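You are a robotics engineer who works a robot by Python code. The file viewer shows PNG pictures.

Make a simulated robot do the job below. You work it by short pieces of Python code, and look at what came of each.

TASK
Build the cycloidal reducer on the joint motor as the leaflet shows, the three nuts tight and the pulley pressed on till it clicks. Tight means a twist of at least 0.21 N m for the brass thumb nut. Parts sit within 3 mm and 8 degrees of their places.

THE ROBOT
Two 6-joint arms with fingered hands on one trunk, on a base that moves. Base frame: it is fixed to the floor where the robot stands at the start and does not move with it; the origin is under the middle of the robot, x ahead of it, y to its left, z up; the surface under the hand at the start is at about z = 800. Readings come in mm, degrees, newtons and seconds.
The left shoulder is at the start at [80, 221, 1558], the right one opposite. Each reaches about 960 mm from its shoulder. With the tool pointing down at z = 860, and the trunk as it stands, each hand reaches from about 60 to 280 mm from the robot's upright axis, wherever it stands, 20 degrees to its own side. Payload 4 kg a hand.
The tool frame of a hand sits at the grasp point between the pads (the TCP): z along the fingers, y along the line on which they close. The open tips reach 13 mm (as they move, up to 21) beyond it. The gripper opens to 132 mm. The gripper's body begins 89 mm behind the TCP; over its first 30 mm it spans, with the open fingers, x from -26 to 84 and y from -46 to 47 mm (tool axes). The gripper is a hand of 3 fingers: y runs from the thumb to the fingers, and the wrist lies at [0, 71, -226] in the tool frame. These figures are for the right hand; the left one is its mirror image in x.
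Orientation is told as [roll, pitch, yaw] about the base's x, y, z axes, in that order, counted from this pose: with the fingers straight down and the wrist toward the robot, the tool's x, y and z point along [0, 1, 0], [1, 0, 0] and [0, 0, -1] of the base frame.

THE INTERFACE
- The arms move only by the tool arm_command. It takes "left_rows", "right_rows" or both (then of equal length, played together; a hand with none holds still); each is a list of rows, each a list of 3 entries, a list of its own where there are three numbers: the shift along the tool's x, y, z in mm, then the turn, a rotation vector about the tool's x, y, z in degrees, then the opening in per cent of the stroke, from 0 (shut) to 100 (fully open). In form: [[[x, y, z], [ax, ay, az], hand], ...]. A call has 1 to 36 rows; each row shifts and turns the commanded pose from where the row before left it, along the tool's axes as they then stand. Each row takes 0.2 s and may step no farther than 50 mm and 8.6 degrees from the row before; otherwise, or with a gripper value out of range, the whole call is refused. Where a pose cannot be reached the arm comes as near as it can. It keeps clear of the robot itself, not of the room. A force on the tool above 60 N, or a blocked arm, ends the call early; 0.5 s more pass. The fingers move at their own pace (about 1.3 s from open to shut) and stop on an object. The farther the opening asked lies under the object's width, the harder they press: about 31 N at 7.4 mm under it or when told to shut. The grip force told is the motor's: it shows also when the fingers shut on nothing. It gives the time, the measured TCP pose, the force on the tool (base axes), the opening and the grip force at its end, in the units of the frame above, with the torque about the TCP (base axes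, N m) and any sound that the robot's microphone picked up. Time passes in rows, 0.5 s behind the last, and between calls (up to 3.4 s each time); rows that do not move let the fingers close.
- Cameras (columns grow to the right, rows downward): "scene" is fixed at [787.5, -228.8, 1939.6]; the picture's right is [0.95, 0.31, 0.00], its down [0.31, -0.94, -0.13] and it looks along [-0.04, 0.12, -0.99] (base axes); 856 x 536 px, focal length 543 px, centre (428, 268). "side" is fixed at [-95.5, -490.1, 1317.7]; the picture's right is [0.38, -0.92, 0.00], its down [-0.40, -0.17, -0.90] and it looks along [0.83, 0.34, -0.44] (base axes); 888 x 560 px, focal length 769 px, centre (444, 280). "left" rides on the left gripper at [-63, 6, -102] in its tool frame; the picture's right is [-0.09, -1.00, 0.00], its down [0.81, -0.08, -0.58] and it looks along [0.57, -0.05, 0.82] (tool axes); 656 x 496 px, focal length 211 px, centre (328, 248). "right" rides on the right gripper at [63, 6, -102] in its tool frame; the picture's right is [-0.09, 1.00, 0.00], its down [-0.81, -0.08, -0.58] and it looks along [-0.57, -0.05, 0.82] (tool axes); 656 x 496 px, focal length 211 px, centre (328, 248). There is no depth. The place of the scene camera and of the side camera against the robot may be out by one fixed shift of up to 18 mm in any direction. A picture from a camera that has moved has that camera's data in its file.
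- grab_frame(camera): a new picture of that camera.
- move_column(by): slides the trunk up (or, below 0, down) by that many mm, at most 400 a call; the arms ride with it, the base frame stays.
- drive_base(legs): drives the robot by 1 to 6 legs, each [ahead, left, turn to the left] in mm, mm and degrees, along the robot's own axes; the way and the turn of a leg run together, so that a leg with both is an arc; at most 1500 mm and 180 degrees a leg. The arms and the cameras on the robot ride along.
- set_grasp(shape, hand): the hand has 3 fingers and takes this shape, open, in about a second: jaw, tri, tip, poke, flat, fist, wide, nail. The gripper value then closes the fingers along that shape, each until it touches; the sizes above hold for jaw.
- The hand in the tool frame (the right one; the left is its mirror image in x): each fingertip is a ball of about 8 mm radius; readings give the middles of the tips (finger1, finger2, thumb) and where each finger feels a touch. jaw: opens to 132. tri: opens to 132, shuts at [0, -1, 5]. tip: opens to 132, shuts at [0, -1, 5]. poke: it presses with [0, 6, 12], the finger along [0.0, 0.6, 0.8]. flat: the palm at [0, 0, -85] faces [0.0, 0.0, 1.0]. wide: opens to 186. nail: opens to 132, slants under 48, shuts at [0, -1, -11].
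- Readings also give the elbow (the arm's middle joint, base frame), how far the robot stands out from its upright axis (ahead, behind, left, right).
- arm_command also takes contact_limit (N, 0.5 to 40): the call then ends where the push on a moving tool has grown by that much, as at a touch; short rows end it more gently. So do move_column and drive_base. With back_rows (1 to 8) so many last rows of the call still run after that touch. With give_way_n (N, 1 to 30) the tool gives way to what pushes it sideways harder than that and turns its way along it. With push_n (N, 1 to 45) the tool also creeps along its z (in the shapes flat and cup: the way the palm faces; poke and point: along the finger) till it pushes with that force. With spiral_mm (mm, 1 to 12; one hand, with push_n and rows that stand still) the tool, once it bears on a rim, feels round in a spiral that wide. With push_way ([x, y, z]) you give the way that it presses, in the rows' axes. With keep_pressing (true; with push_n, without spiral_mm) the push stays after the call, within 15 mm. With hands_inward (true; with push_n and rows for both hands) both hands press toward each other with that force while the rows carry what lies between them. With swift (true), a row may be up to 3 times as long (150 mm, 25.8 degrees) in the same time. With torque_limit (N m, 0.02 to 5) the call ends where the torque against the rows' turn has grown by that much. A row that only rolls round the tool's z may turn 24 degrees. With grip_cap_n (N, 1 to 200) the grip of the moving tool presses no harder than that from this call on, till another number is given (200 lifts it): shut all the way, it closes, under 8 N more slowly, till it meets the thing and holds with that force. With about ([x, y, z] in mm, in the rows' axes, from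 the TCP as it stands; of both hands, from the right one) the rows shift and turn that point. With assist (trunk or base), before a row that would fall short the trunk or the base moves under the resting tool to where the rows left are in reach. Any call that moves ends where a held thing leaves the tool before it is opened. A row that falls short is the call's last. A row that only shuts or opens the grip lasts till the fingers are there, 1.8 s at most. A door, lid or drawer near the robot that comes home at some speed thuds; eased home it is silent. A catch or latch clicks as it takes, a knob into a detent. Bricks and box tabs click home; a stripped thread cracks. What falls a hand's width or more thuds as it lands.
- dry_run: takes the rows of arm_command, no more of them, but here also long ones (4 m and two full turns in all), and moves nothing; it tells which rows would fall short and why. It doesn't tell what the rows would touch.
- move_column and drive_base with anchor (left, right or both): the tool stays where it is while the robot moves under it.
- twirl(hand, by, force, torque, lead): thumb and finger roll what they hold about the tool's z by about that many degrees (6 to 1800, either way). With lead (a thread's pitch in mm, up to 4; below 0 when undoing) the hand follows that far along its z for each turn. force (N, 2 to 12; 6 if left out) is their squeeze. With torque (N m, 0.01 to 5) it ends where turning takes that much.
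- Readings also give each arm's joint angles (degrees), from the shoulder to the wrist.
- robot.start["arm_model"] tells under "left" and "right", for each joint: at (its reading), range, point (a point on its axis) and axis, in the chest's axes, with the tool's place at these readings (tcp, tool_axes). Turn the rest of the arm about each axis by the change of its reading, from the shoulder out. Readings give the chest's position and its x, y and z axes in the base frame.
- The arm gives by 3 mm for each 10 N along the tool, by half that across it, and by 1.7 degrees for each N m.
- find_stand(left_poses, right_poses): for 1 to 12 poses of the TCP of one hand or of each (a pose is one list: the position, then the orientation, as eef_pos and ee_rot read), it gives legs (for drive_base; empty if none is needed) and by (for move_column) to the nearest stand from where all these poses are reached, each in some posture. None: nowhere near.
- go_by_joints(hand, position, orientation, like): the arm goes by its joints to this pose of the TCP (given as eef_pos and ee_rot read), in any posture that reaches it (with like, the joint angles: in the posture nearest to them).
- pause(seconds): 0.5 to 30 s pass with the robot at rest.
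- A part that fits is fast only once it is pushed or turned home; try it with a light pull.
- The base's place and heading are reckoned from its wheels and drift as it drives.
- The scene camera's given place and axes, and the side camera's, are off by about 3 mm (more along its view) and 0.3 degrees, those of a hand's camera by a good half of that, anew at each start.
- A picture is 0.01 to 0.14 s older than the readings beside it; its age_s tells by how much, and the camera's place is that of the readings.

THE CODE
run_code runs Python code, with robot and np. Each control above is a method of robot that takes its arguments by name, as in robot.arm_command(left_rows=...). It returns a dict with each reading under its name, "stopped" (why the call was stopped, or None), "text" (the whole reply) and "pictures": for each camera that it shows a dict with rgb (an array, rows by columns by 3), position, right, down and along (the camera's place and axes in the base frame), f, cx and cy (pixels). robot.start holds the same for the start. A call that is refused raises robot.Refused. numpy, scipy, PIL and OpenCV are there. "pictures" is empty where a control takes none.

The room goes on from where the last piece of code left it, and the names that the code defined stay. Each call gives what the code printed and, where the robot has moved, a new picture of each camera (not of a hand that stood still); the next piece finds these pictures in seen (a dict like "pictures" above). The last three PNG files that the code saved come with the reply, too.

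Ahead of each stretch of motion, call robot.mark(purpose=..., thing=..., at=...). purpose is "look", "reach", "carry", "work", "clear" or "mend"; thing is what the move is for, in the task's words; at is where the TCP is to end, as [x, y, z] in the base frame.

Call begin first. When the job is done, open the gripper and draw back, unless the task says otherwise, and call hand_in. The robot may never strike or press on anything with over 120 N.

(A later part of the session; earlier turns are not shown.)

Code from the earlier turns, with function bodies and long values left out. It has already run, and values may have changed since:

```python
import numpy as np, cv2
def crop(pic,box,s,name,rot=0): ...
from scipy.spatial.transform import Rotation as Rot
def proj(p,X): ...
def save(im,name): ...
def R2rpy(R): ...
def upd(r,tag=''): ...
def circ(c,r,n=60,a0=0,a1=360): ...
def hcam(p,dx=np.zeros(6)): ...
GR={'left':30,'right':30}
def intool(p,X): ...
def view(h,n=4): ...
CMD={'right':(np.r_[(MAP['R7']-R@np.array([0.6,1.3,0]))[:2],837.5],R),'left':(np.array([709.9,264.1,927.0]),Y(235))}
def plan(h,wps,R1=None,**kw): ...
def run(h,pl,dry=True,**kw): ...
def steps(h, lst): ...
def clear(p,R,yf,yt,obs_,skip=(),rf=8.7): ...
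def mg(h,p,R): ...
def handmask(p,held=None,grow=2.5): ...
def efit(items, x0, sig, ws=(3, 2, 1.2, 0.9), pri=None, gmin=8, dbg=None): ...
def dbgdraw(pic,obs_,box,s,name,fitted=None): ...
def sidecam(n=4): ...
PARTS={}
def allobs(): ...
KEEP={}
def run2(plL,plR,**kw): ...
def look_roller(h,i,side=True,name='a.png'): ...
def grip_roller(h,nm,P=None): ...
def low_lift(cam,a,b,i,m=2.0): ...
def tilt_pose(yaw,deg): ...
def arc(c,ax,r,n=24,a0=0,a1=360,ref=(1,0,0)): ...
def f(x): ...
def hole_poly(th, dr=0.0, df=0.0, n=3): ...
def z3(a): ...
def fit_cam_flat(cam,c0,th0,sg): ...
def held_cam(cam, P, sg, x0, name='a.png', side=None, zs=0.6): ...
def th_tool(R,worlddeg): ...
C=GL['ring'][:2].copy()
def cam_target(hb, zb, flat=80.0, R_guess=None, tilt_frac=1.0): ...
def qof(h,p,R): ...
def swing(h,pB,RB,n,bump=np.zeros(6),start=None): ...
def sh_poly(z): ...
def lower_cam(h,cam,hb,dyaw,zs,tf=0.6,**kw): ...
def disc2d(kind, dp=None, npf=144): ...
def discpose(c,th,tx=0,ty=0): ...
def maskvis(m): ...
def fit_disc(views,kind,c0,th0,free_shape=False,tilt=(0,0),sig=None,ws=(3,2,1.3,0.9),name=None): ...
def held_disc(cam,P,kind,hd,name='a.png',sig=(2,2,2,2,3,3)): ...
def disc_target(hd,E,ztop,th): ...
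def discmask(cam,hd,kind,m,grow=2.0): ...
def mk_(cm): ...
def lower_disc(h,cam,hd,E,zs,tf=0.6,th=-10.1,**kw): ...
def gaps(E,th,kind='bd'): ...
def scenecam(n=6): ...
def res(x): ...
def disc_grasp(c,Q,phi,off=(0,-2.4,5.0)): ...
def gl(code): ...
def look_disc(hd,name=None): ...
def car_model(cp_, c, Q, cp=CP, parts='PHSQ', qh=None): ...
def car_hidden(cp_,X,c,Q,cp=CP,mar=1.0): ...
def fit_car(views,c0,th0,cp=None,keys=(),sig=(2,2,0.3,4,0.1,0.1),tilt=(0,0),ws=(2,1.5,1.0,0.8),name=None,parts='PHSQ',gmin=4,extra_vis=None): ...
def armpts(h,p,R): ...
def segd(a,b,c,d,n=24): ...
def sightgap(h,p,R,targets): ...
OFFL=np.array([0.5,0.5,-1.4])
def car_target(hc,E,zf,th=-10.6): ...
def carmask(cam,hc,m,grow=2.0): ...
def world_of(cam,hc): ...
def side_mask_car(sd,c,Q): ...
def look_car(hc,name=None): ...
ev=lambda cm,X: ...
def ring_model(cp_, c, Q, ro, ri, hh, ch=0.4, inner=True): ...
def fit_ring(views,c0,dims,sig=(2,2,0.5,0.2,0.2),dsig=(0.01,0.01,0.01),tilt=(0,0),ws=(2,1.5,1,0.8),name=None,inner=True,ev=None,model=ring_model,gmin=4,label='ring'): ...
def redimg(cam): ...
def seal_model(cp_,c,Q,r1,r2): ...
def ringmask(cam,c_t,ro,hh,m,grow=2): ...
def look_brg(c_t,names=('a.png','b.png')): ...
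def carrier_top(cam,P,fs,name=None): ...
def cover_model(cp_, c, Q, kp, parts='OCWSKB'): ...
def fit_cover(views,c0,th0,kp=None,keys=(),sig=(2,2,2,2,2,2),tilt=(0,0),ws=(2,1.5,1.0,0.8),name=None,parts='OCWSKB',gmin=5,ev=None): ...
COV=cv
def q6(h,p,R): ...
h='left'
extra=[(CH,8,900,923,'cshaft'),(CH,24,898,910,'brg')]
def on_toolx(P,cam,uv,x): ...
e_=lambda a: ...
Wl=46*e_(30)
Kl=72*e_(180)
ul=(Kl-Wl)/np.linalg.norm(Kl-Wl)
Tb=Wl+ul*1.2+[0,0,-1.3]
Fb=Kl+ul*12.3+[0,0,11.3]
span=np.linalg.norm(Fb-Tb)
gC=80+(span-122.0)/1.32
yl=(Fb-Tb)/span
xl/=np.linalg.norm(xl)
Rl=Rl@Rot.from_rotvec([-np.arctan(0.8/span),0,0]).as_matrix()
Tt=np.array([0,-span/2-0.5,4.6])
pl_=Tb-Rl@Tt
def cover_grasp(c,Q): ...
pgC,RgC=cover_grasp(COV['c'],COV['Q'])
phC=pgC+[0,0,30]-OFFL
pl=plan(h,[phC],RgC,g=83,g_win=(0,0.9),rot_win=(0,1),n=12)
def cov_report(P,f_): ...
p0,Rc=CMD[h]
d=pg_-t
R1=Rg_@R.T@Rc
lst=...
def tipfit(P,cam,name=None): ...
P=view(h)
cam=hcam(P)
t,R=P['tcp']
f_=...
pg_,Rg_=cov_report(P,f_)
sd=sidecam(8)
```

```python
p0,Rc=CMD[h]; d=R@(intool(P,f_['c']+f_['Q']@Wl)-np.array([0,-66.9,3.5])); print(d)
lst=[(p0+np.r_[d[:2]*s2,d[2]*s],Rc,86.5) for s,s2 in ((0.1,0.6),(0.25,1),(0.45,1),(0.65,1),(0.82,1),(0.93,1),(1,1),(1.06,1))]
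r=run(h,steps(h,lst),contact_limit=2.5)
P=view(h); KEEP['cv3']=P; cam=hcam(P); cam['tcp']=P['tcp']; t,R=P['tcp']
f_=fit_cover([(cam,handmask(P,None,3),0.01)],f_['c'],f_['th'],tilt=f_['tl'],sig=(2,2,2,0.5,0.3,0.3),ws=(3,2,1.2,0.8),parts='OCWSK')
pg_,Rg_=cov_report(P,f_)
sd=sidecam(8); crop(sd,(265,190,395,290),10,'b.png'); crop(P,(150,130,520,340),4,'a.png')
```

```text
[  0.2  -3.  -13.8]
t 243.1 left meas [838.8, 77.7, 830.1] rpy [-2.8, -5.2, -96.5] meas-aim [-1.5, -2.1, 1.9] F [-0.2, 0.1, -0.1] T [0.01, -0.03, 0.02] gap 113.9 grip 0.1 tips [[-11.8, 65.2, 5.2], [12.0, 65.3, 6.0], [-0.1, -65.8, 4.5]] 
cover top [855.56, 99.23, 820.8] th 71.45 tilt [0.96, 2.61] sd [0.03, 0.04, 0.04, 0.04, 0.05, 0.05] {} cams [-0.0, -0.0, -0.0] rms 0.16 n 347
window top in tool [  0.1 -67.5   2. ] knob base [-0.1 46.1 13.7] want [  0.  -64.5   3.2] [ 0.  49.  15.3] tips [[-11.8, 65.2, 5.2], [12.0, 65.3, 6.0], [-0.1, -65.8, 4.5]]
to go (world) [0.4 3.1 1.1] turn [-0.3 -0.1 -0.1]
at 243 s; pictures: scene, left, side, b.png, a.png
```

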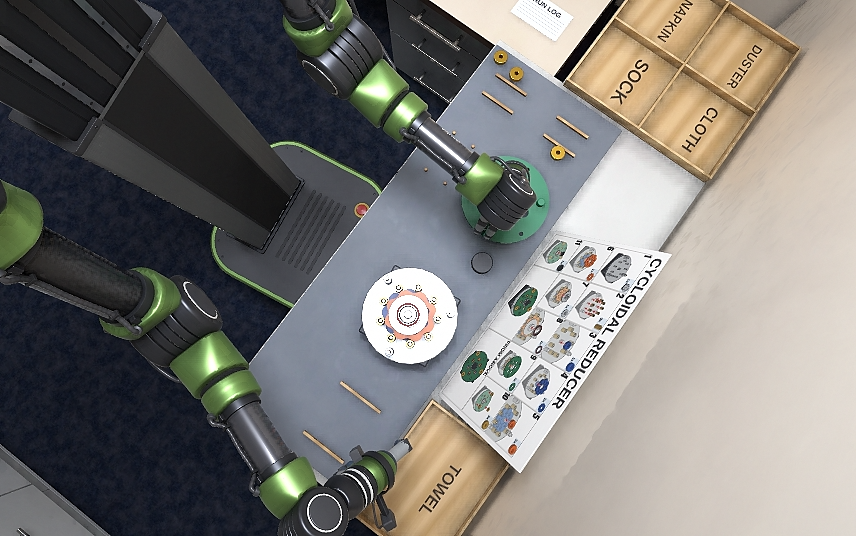

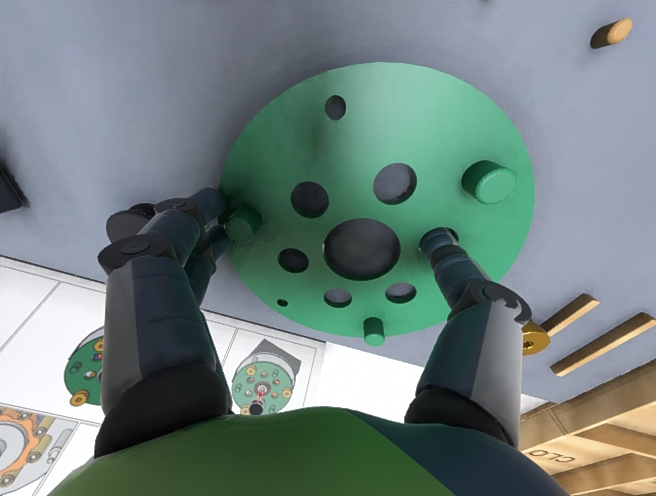

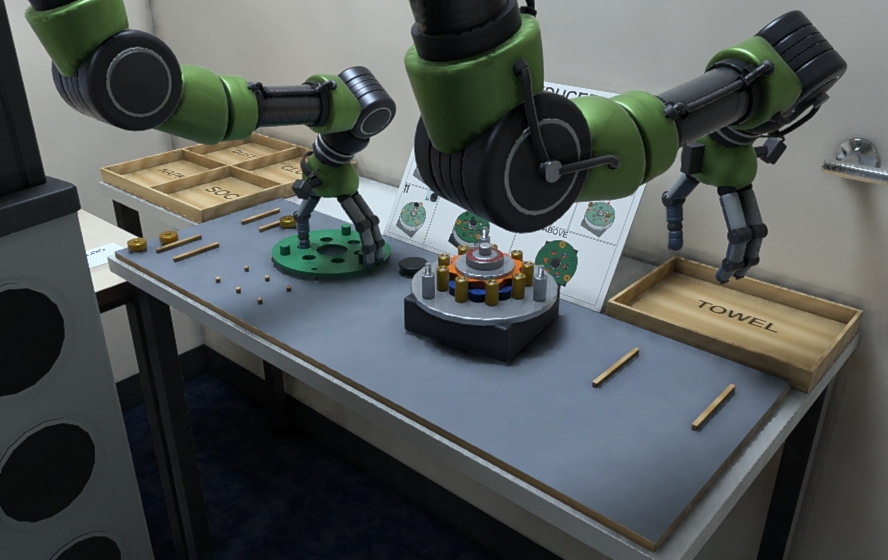

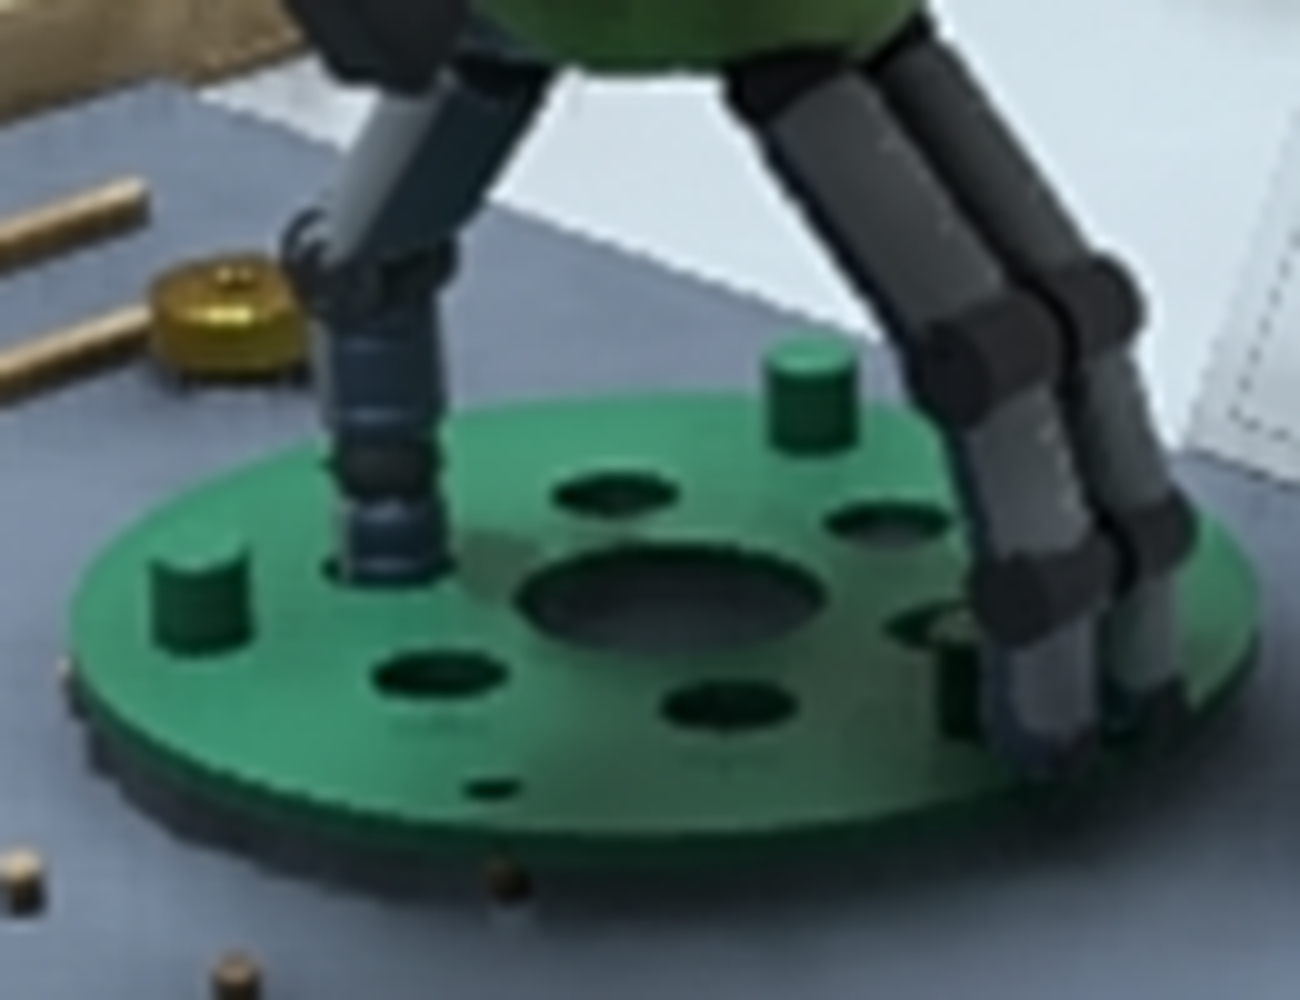

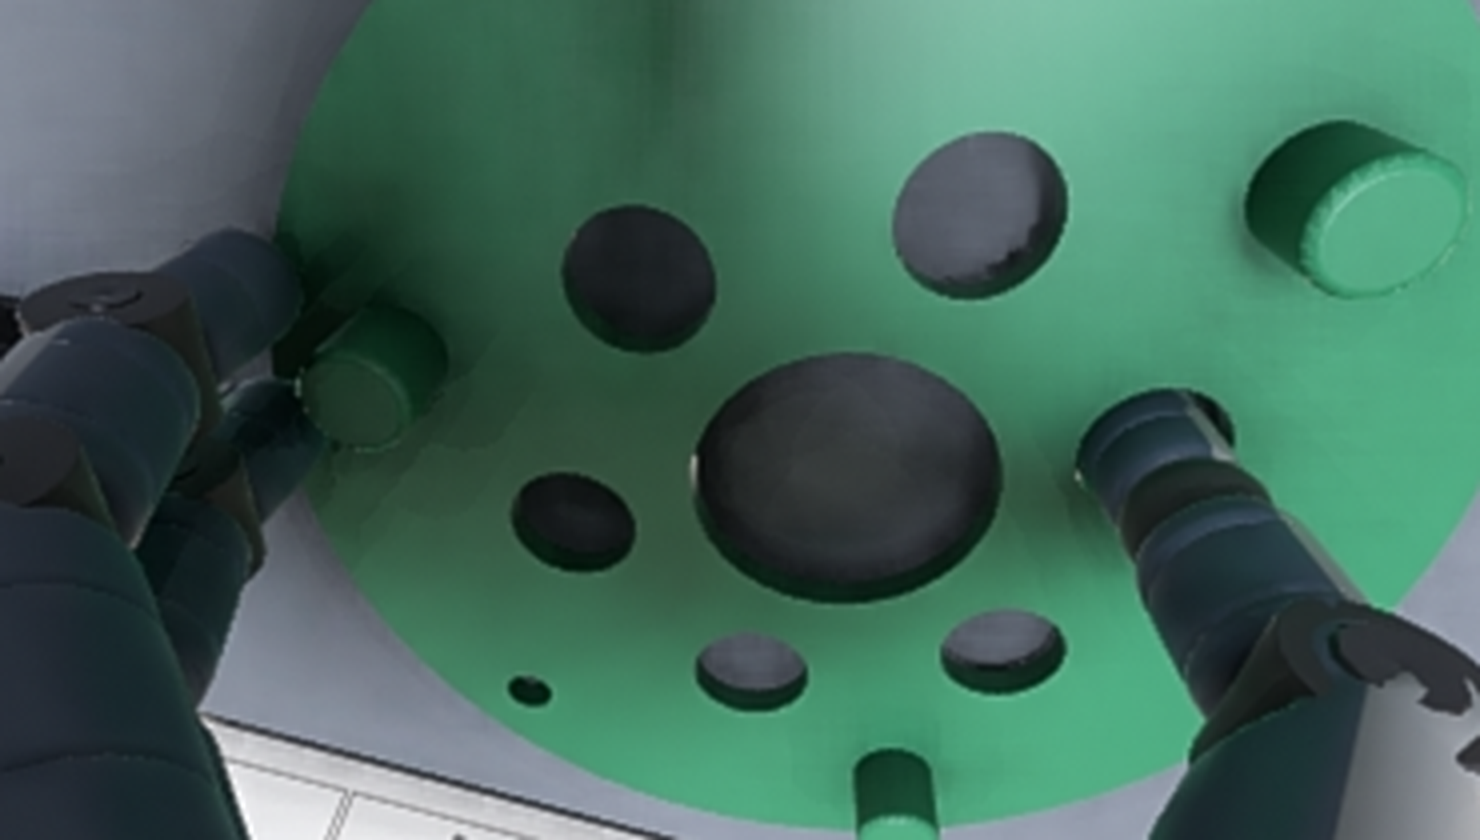

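```python
p0,Rc=CMD[h]; tb=np.array([0,-65.5,4.7])
def about(p,R,pt_tool,rv_tool_deg):
    R1=R@Rot.from_rotvec(np.radians(rv_tool_deg)).as_matrix(); return p+R@pt_tool-R1@pt_tool,R1
p1,R1=about(p0,Rc,tb,[-0.7,0,0]); print('finger side rises',(p1+R1@[0,65,5]-p0-Rc@[0,65,5]))
uh=Rc[:,1].copy(); uh[2]=0; uh/=np.linalg.norm(uh)
r=run(h,steps(h,[(p1-uh*1.2,R1,86.5),(p1-uh*2.4,R1,86.5),(p1-uh*3.3,R1,83),(None,None,0)]),grip_cap_n=16)
P=view(h); KEEP['cv4']=P; cam=hcam(P); cam['tcp']=P['tcp']; t,R=P['tcp']
f_=fit_cover([(cam,handmask(P,None,3),0.01)],f_['c'],f_['th'],tilt=f_['tl'],sig=(2,2,2,1,1,1),ws=(4,3,2,1.2,0.8),parts='OCWSK')
pg_,Rg_=cov_report(P,f_)
sd=sidecam(8); crop(sd,(265,190,395,290),10,'b.png'); crop(P,(150,130,520,340),4,'a.png')
```

```text
finger side rises [0.1 0.1 1.6]
t 245.1 left meas [839.5, 81.1, 831.1] rpy [-2.8, -5.9, -96.5] meas-aim [-1.2, -2.1, 2.1] F [-0.3, 1.2, 1.5] T [0.17, -0.03, 0.01] gap 103.8 grip 16.2 tips [[-12.0, 57.3, 6.9], [11.8, 58.6, 5.5], [0.0, -58.2, 5.1]] {'left_touch': [[-5.7, 54.9, 4.0], [7.5, 56.6, 5.2], [1.3, -54.0, 6.3]]}
cover top [856.07, 98.67, 820.25] th 71.67 tilt [0.76, 2.66] sd [0.03, 0.04, 0.04, 0.04, 0.05, 0.05] {} cams [-0.0, 0.0, 0.0] rms 0.16 n 340
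window top in tool [  0.3 -63.8   3.3] knob base [ 0.5 49.7 15.9] want [  0.  -64.5   3.2] [ 0.  49.  15.3] tips [[-12.0, 57.3, 6.9], [11.8, 58.6, 5.5], [0.0, -58.2, 5.1]]
to go (world) [ 0.3 -0.8 -0.3] turn [ 0.2 -0.1  0.1]
at 245 s; pictures: scene, left, side, b.png, a.png
```

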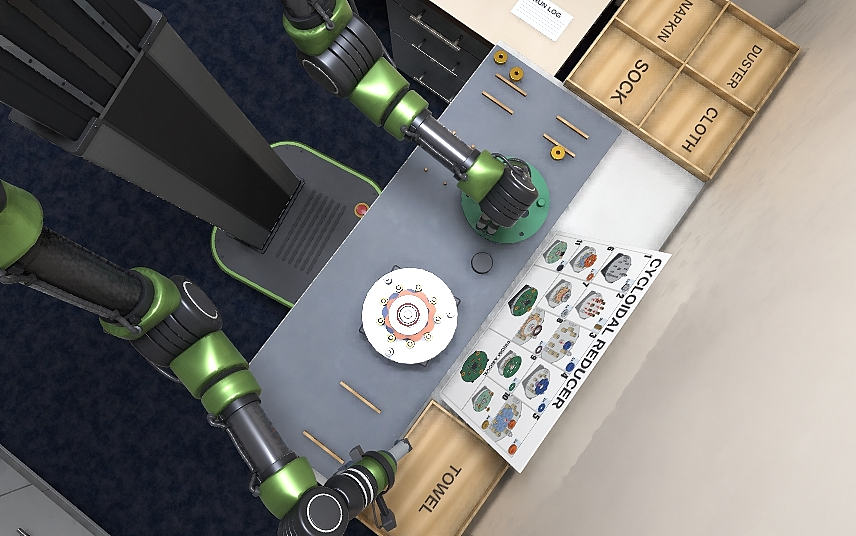

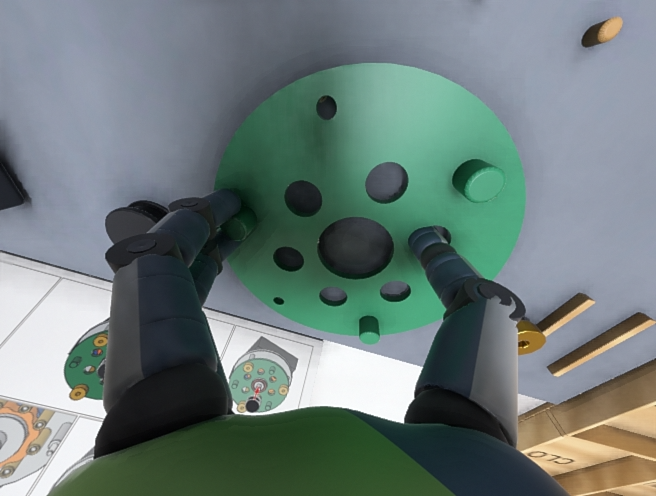

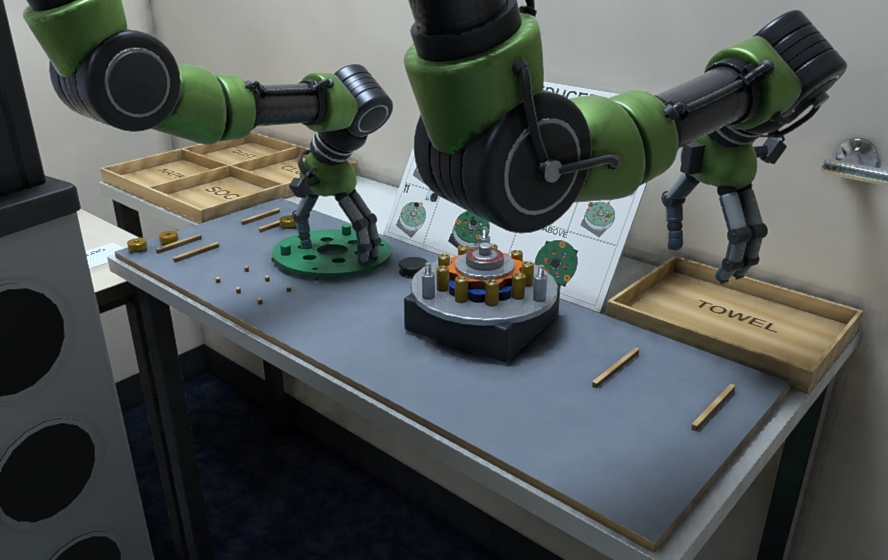

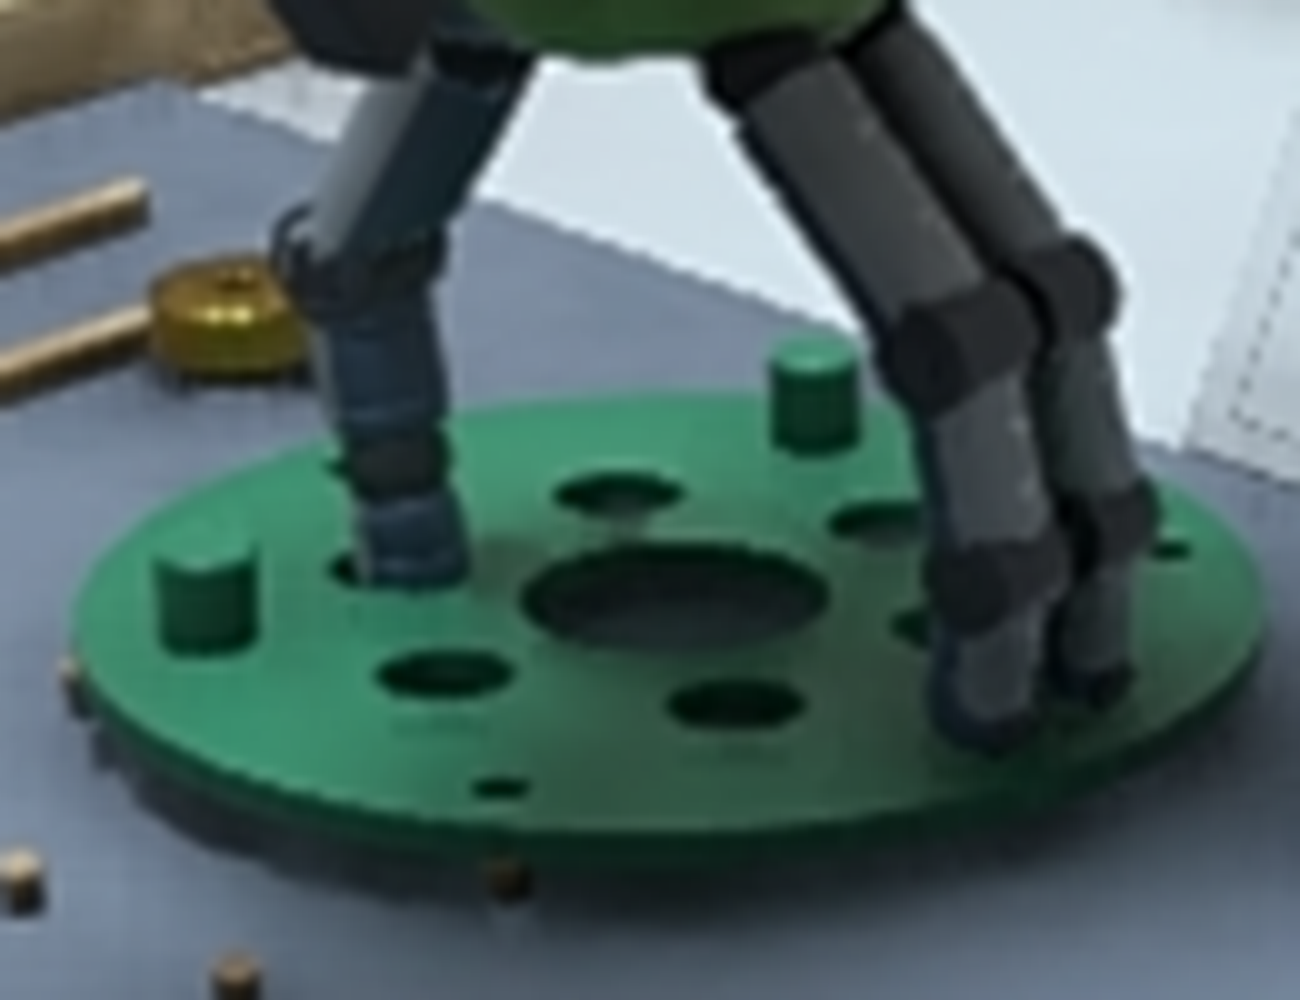

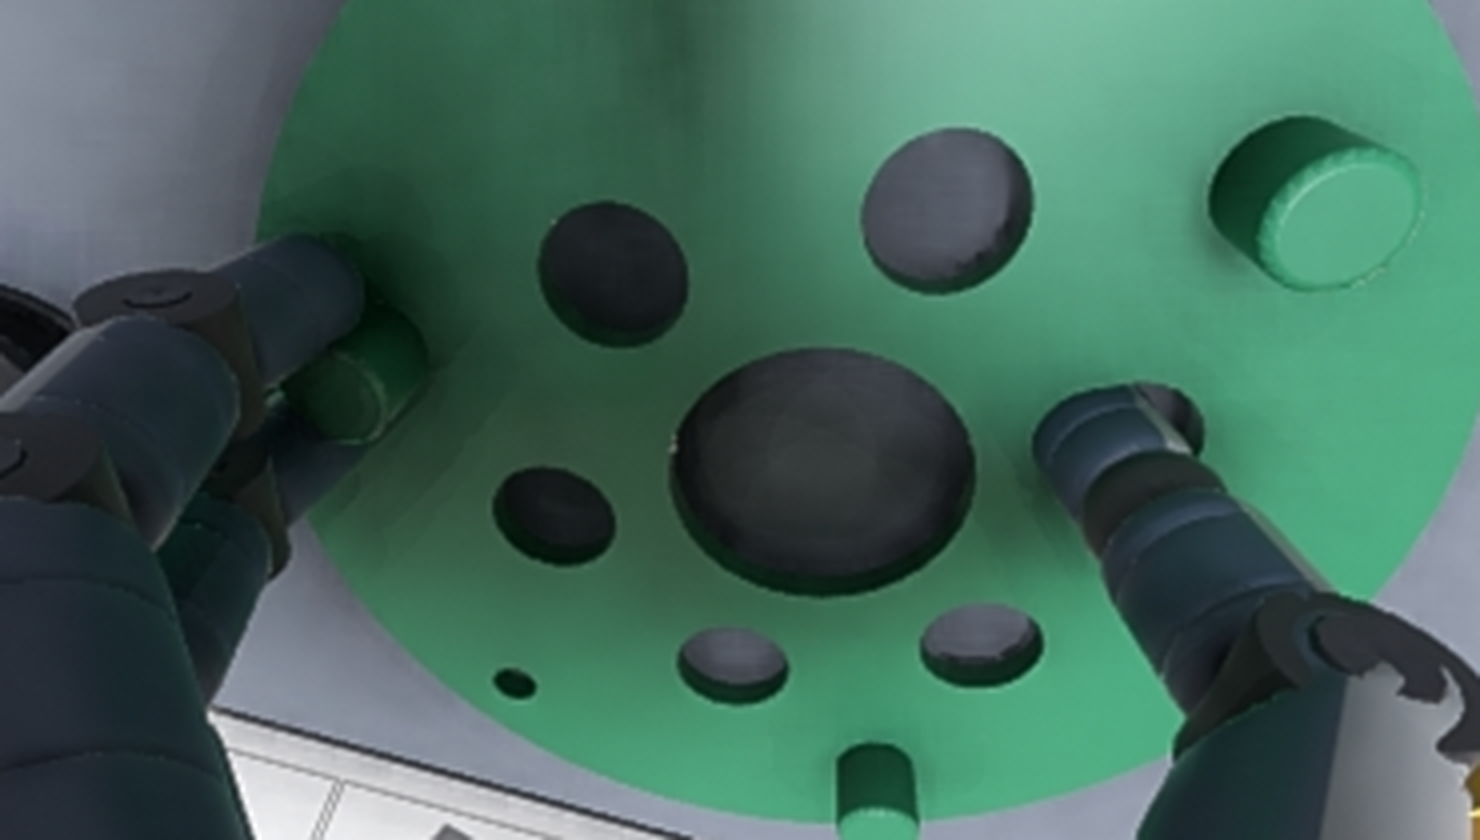

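```python
t,R=P['tcp']; hv0=dict(c=R.T@(f_['c']-t),Q=R.T@f_['Q'])
for k in ('cov','k1','k2','k3'): PARTS.pop(k,None)
pe,Re=cover_grasp(np.r_[C,905],discpose([0,0,0],20.0)[1])
robot.mark(purpose='carry',thing='green cover',at=[float(x) for x in pe])
p0,Rc=CMD[h]
r=run(h,steps(h,[(p0+[0,0,z],Rc,0) for z in (2,6,12,18,23,25)]))
def held_cover(P,cam,hv,name=None,sig=(2,2,2,1,3,3),ws=(5,3.5,2,1.2,0.8),side=None):
    cw,th,tl=world_of(cam,hv)
    vs=[(cam,handmask(P,None,3),0.01 if side is None else 0.15)]+([] if side is None else [side])
    f=fit_cover(vs,cw,th,tilt=tl,sig=sig,ws=ws,parts='OCWSK',name=name); t,R=cam['tcp']
    out=dict(c=R.T@(f['c']-t),Q=R.T@f['Q'],w=f)
    print('in tool: window',np.round(out['c']+out['Q']@Wl,2),'knob',np.round(out['c']+out['Q']@Kl,2),'turned in the hand',np.round(np.degrees(Rot.from_matrix(out['Q']@hv0['Q'].T).as_rotvec()),2))
    return out
P=view(h); KEEP['cv5']=P; cam=hcam(P); cam['tcp']=P['tcp']
hv=held_cover(P,cam,hv0,'a.png')
sd=sidecam(8); crop(sd,(265,170,395,290),9,'b.png')
```

```text
t 246.8 left meas [838.2, 81.2, 855.7] rpy [-2.8, -6.1, -96.6] meas-aim [-2.5, -1.9, 1.6] F [-0.3, 0.1, -1.6] T [-0.03, 0.03, -0.02] gap 103.4 grip 16.6 tips [[-12.0, 57.3, 6.9], [11.8, 58.6, 5.5], [0.0, -58.2, 5.1]] {'left_touch': [[-6.9, 55.0, 5.8], [7.3, 55.6, 4.3], [-0.6, -52.4, 5.9]]}
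cover top [854.73, 98.65, 844.0] th 71.47 tilt [0.43, 4.25] sd [0.03, 0.04, 0.04, 0.04, 0.05, 0.05] {} cams [0.0, 0.0, 0.0] rms 0.16 n 334
in tool: window [  0.4 -63.7   3.9] knob [ 0.3 49.8 15.9] turned in the hand [-0.3 -1.6  0. ]
at 247 s; pictures: scene, left, side, a.png, b.png
```

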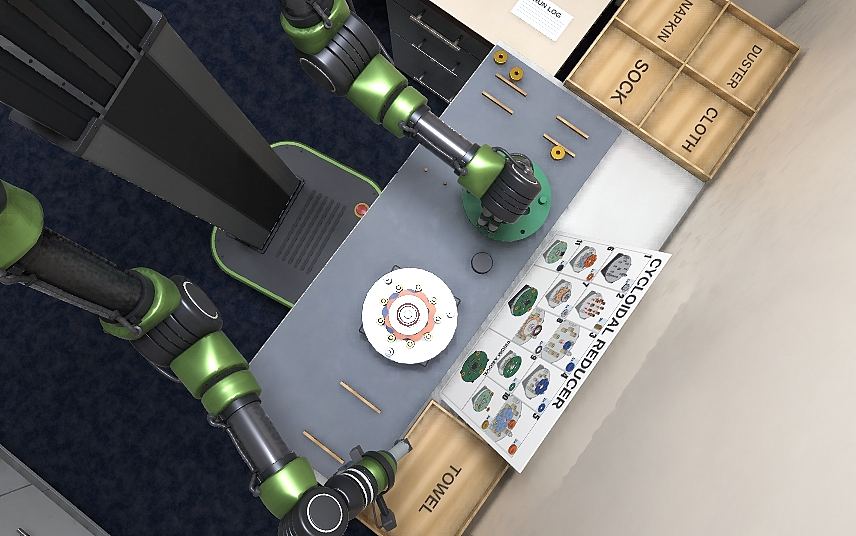

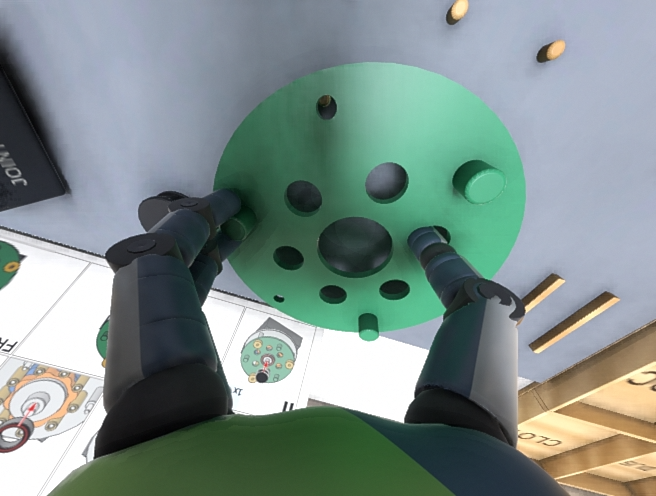

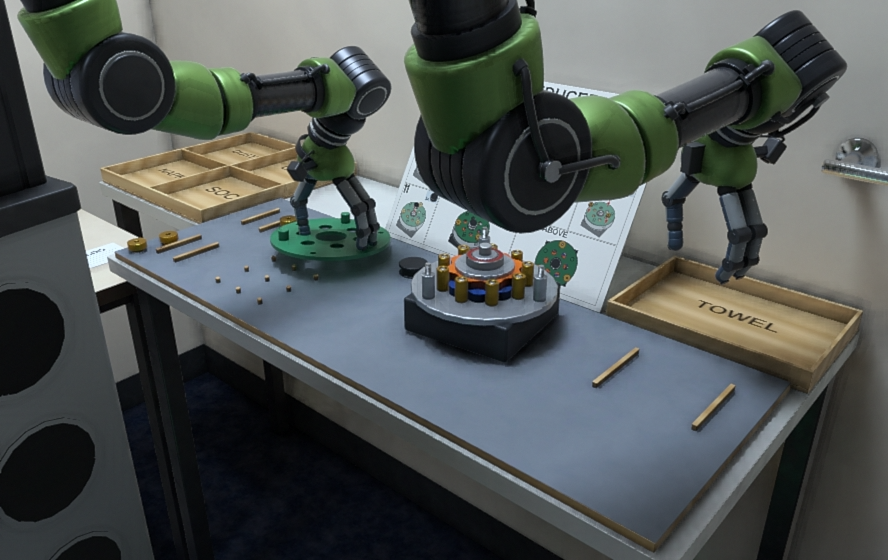

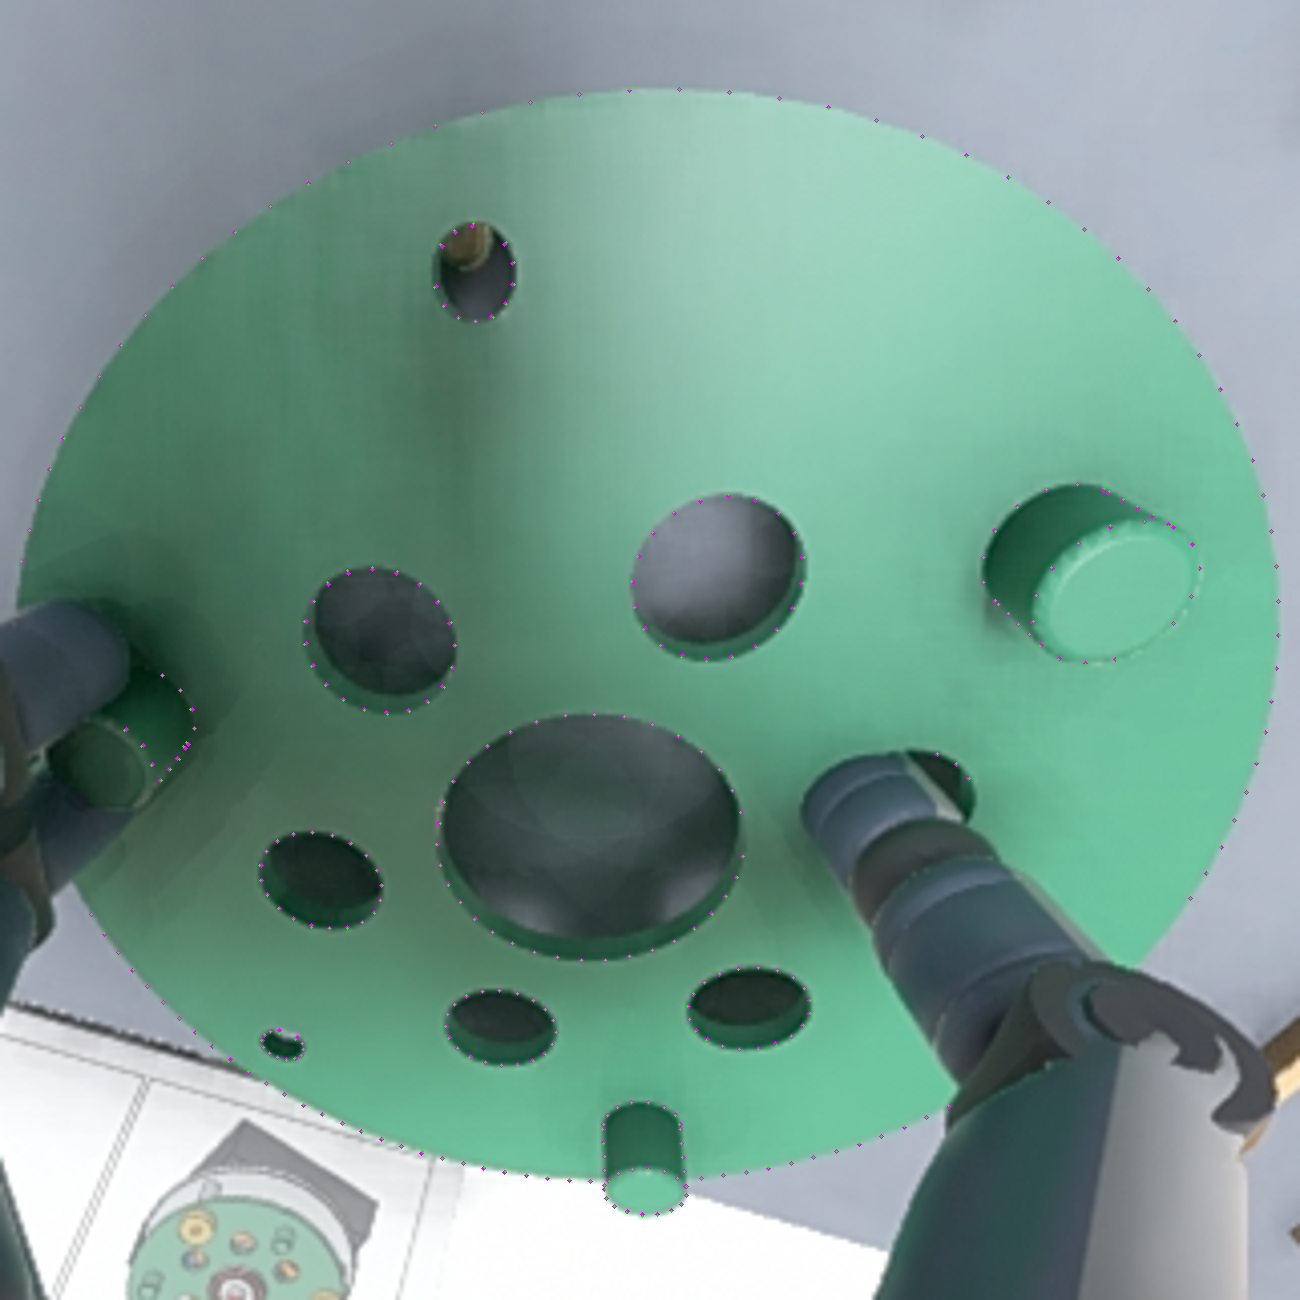

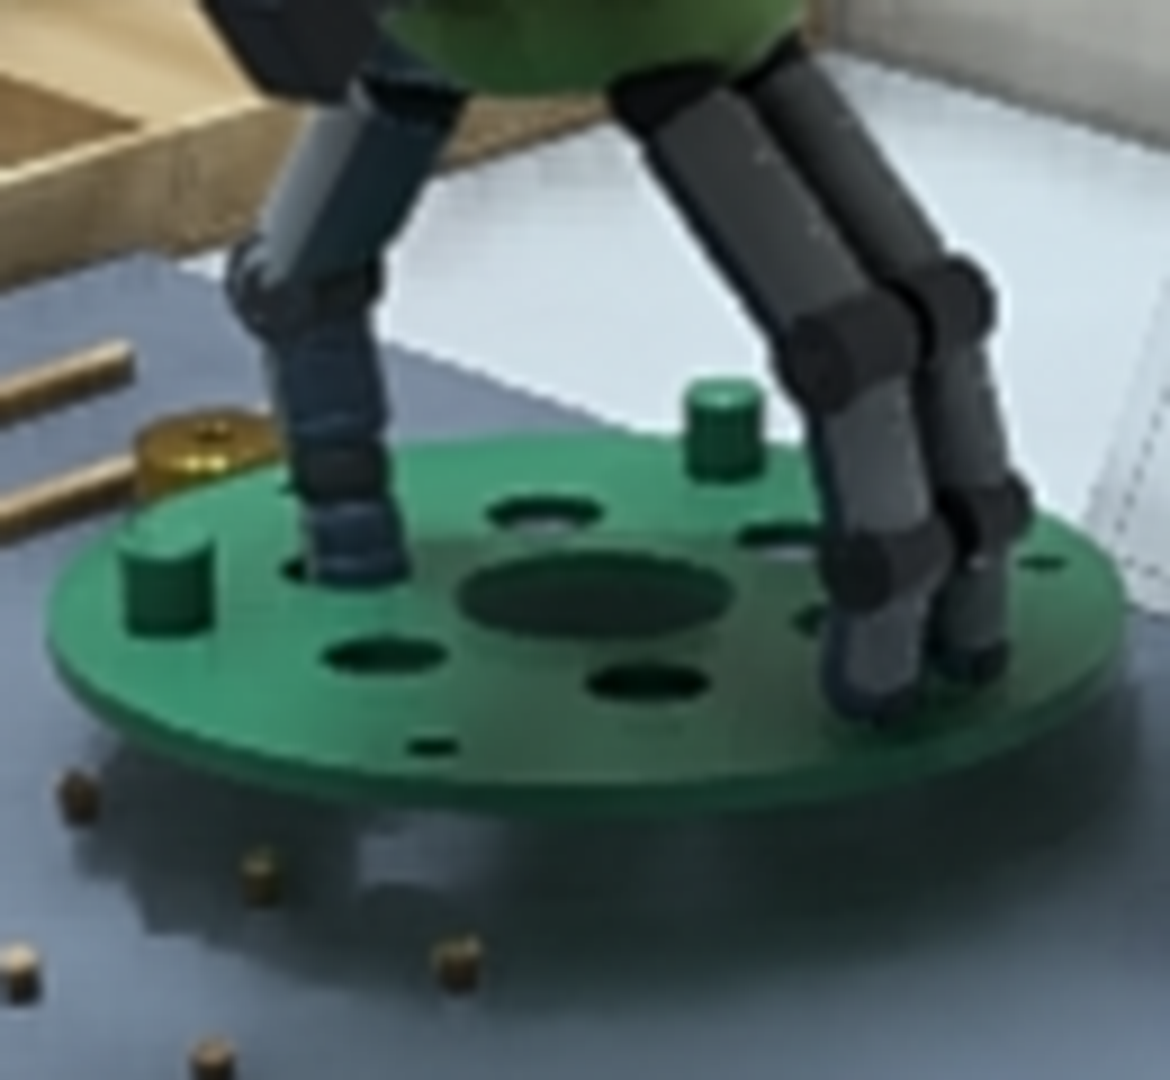

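```python
t,R=P['tcp']; CMD[h]=(t+OFFL,R)
C2=np.array([744.2,-193.3])
def cover_target(hv,E,zu,th=20.0):
    R=discpose([0,0,0],th)[1]@hv['Q'].T; return np.r_[E,zu+5]-R@hv['c'],R
pt,Rt=cover_target(hv,C2,920.0); print(pt,R2rpy(Rt),mg(h,pt,Rt))
p0=CMD[h][0]; zc=pt[2]+22
pl=plan(h,[np.r_[p0[:2]+(pt[:2]-p0[:2])*0.05,p0[2]+35],np.r_[pt[:2]+(p0[:2]-pt[:2])*0.62,zc],np.r_[pt[:2],zc],pt],Rt,fillet=[25,50,12],rot_win=(0.05,0.7),vmax=170,acc=200)
obsC=[o for o in allobs()]+extra
for p,R,g in pl[0]:
    pts=np.vstack([circ([0,0,-5],r_,48) for r_ in (92,75,60,45,26)]+[np.array([Wl+[0,0,-11]])])
    Xd=p+(hv['c']+pts@hv['Q'].T)@R.T
    dmin=min((round(np.hypot(np.maximum(np.linalg.norm(Xd[:,:2]-c,axis=1)-r_,0),np.maximum(Xd[:,2]-z1,0)).min(),1),nm) for c,r_,z0,z1,nm in obsC)
    print(np.round(p,1),'yaw %.0f'%R2rpy(R)[2],'mg %.1f'%mg(h,p,R),dmin)
```

```text
[ 719.8 -190.5  935.5] [   1.5   -6.1 -148.5] 19.70122498834722
[838.1  80.5 857.5] yaw -97 mg 18.4 (np.float64(32.2), 'pul')
[836.6  76.9 866.7] yaw -100 mg 18.4 (np.float64(33.5), 'pul')
[833.5  69.7 880.2] yaw -104 mg 18.1 (np.float64(39.8), 'pul')
[828.   57.3 895.4] yaw -109 mg 17.7 (np.float64(51.2), 'pul')
[820.5  40.  910.6] yaw -115 mg 17.4 (np.float64(65.7), 'pul')
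[811.5  19.5 926.2] yaw -120 mg 17.0 (np.float64(66.4), 'motor')
[801.3  -3.9 940.9] yaw -126 mg 16.6 (np.float64(61.9), 'motor')
[789.7 -30.6 950.6] yaw -132 mg 16.7 (np.float64(46.6), 'q2')
[777.4 -58.7 955.8] yaw -137 mg 17.1 (np.float64(30.3), 't1')
[765.1 -86.8 957.5] yaw -142 mg 17.9 (np.float64(25.5), 'cshaft')
[ 753.3 -113.8  957.5] yaw -146 mg 18.6 (np.float64(18.9), 'cshaft')
[ 742.4 -138.9  957.5] yaw -148 mg 18.8 (np.float64(19.0), 'cshaft')
[ 732.7 -161.1  957.5] yaw -148 mg 17.8 (np.float64(19.0), 'cshaft')
[ 724.5 -179.8  957.5] yaw -148 mg 17.1 (np.float64(19.7), 'cshaft')
[ 720.  -190.2  949.1] yaw -148 mg 17.9 (np.float64(19.6), 'cshaft')
[ 719.8 -190.5  939.1] yaw -148 mg 19.2 (np.float64(10.9), 't0')
[ 719.8 -190.5  935.5] yaw -148 mg 19.7 (np.float64(7.4), 't0')
at 247 s; pictures: none, as the robot has not moved
```

```python
r=run(h,pl)
P=view(h); KEEP['cv6']=P; cam=hcam(P); cam['tcp']=(P['tcp'][0],P['tcp'][1])
hv=held_cover(P,cam,hv,None)
sd=sidecam(10); crop(sd,(400,190,575,330),8,'b.png'); crop(P,(170,30,560,360),4,'a.png')
```

```text
t 251.1 left meas [720.3, -190.0, 939.3] rpy [1.4, -6.3, -148.2] meas-aim [0.4, 0.5, 3.8] F [-0.6, -0.3, -2.2] T [0.01, 0.06, 0.03] gap 102.8 grip 16.1 tips [[-12.0, 57.3, 6.9], [11.8, 58.6, 5.5], [0.0, -58.2, 5.1]] {'left_touch': [[-7.3, 55.4, 6.0], [6.5, 55.5, 3.8], [0.3, -52.6, 4.2]]}
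cover top [744.55, -192.8, 928.36] th 20.18 tilt [0.0, 0.52] sd [0.03, 0.03, 0.04, 0.04, 0.05, 0.06] {} cams [0.0, 0.0, 0.0] rms 0.17 n 333
in tool: window [  0.6 -63.6   4.2] knob [ 0.4 49.9 15.9] turned in the hand [-0.4 -1.7  0. ]
at 251 s; pictures: scene, left, side, b.png, a.png
```

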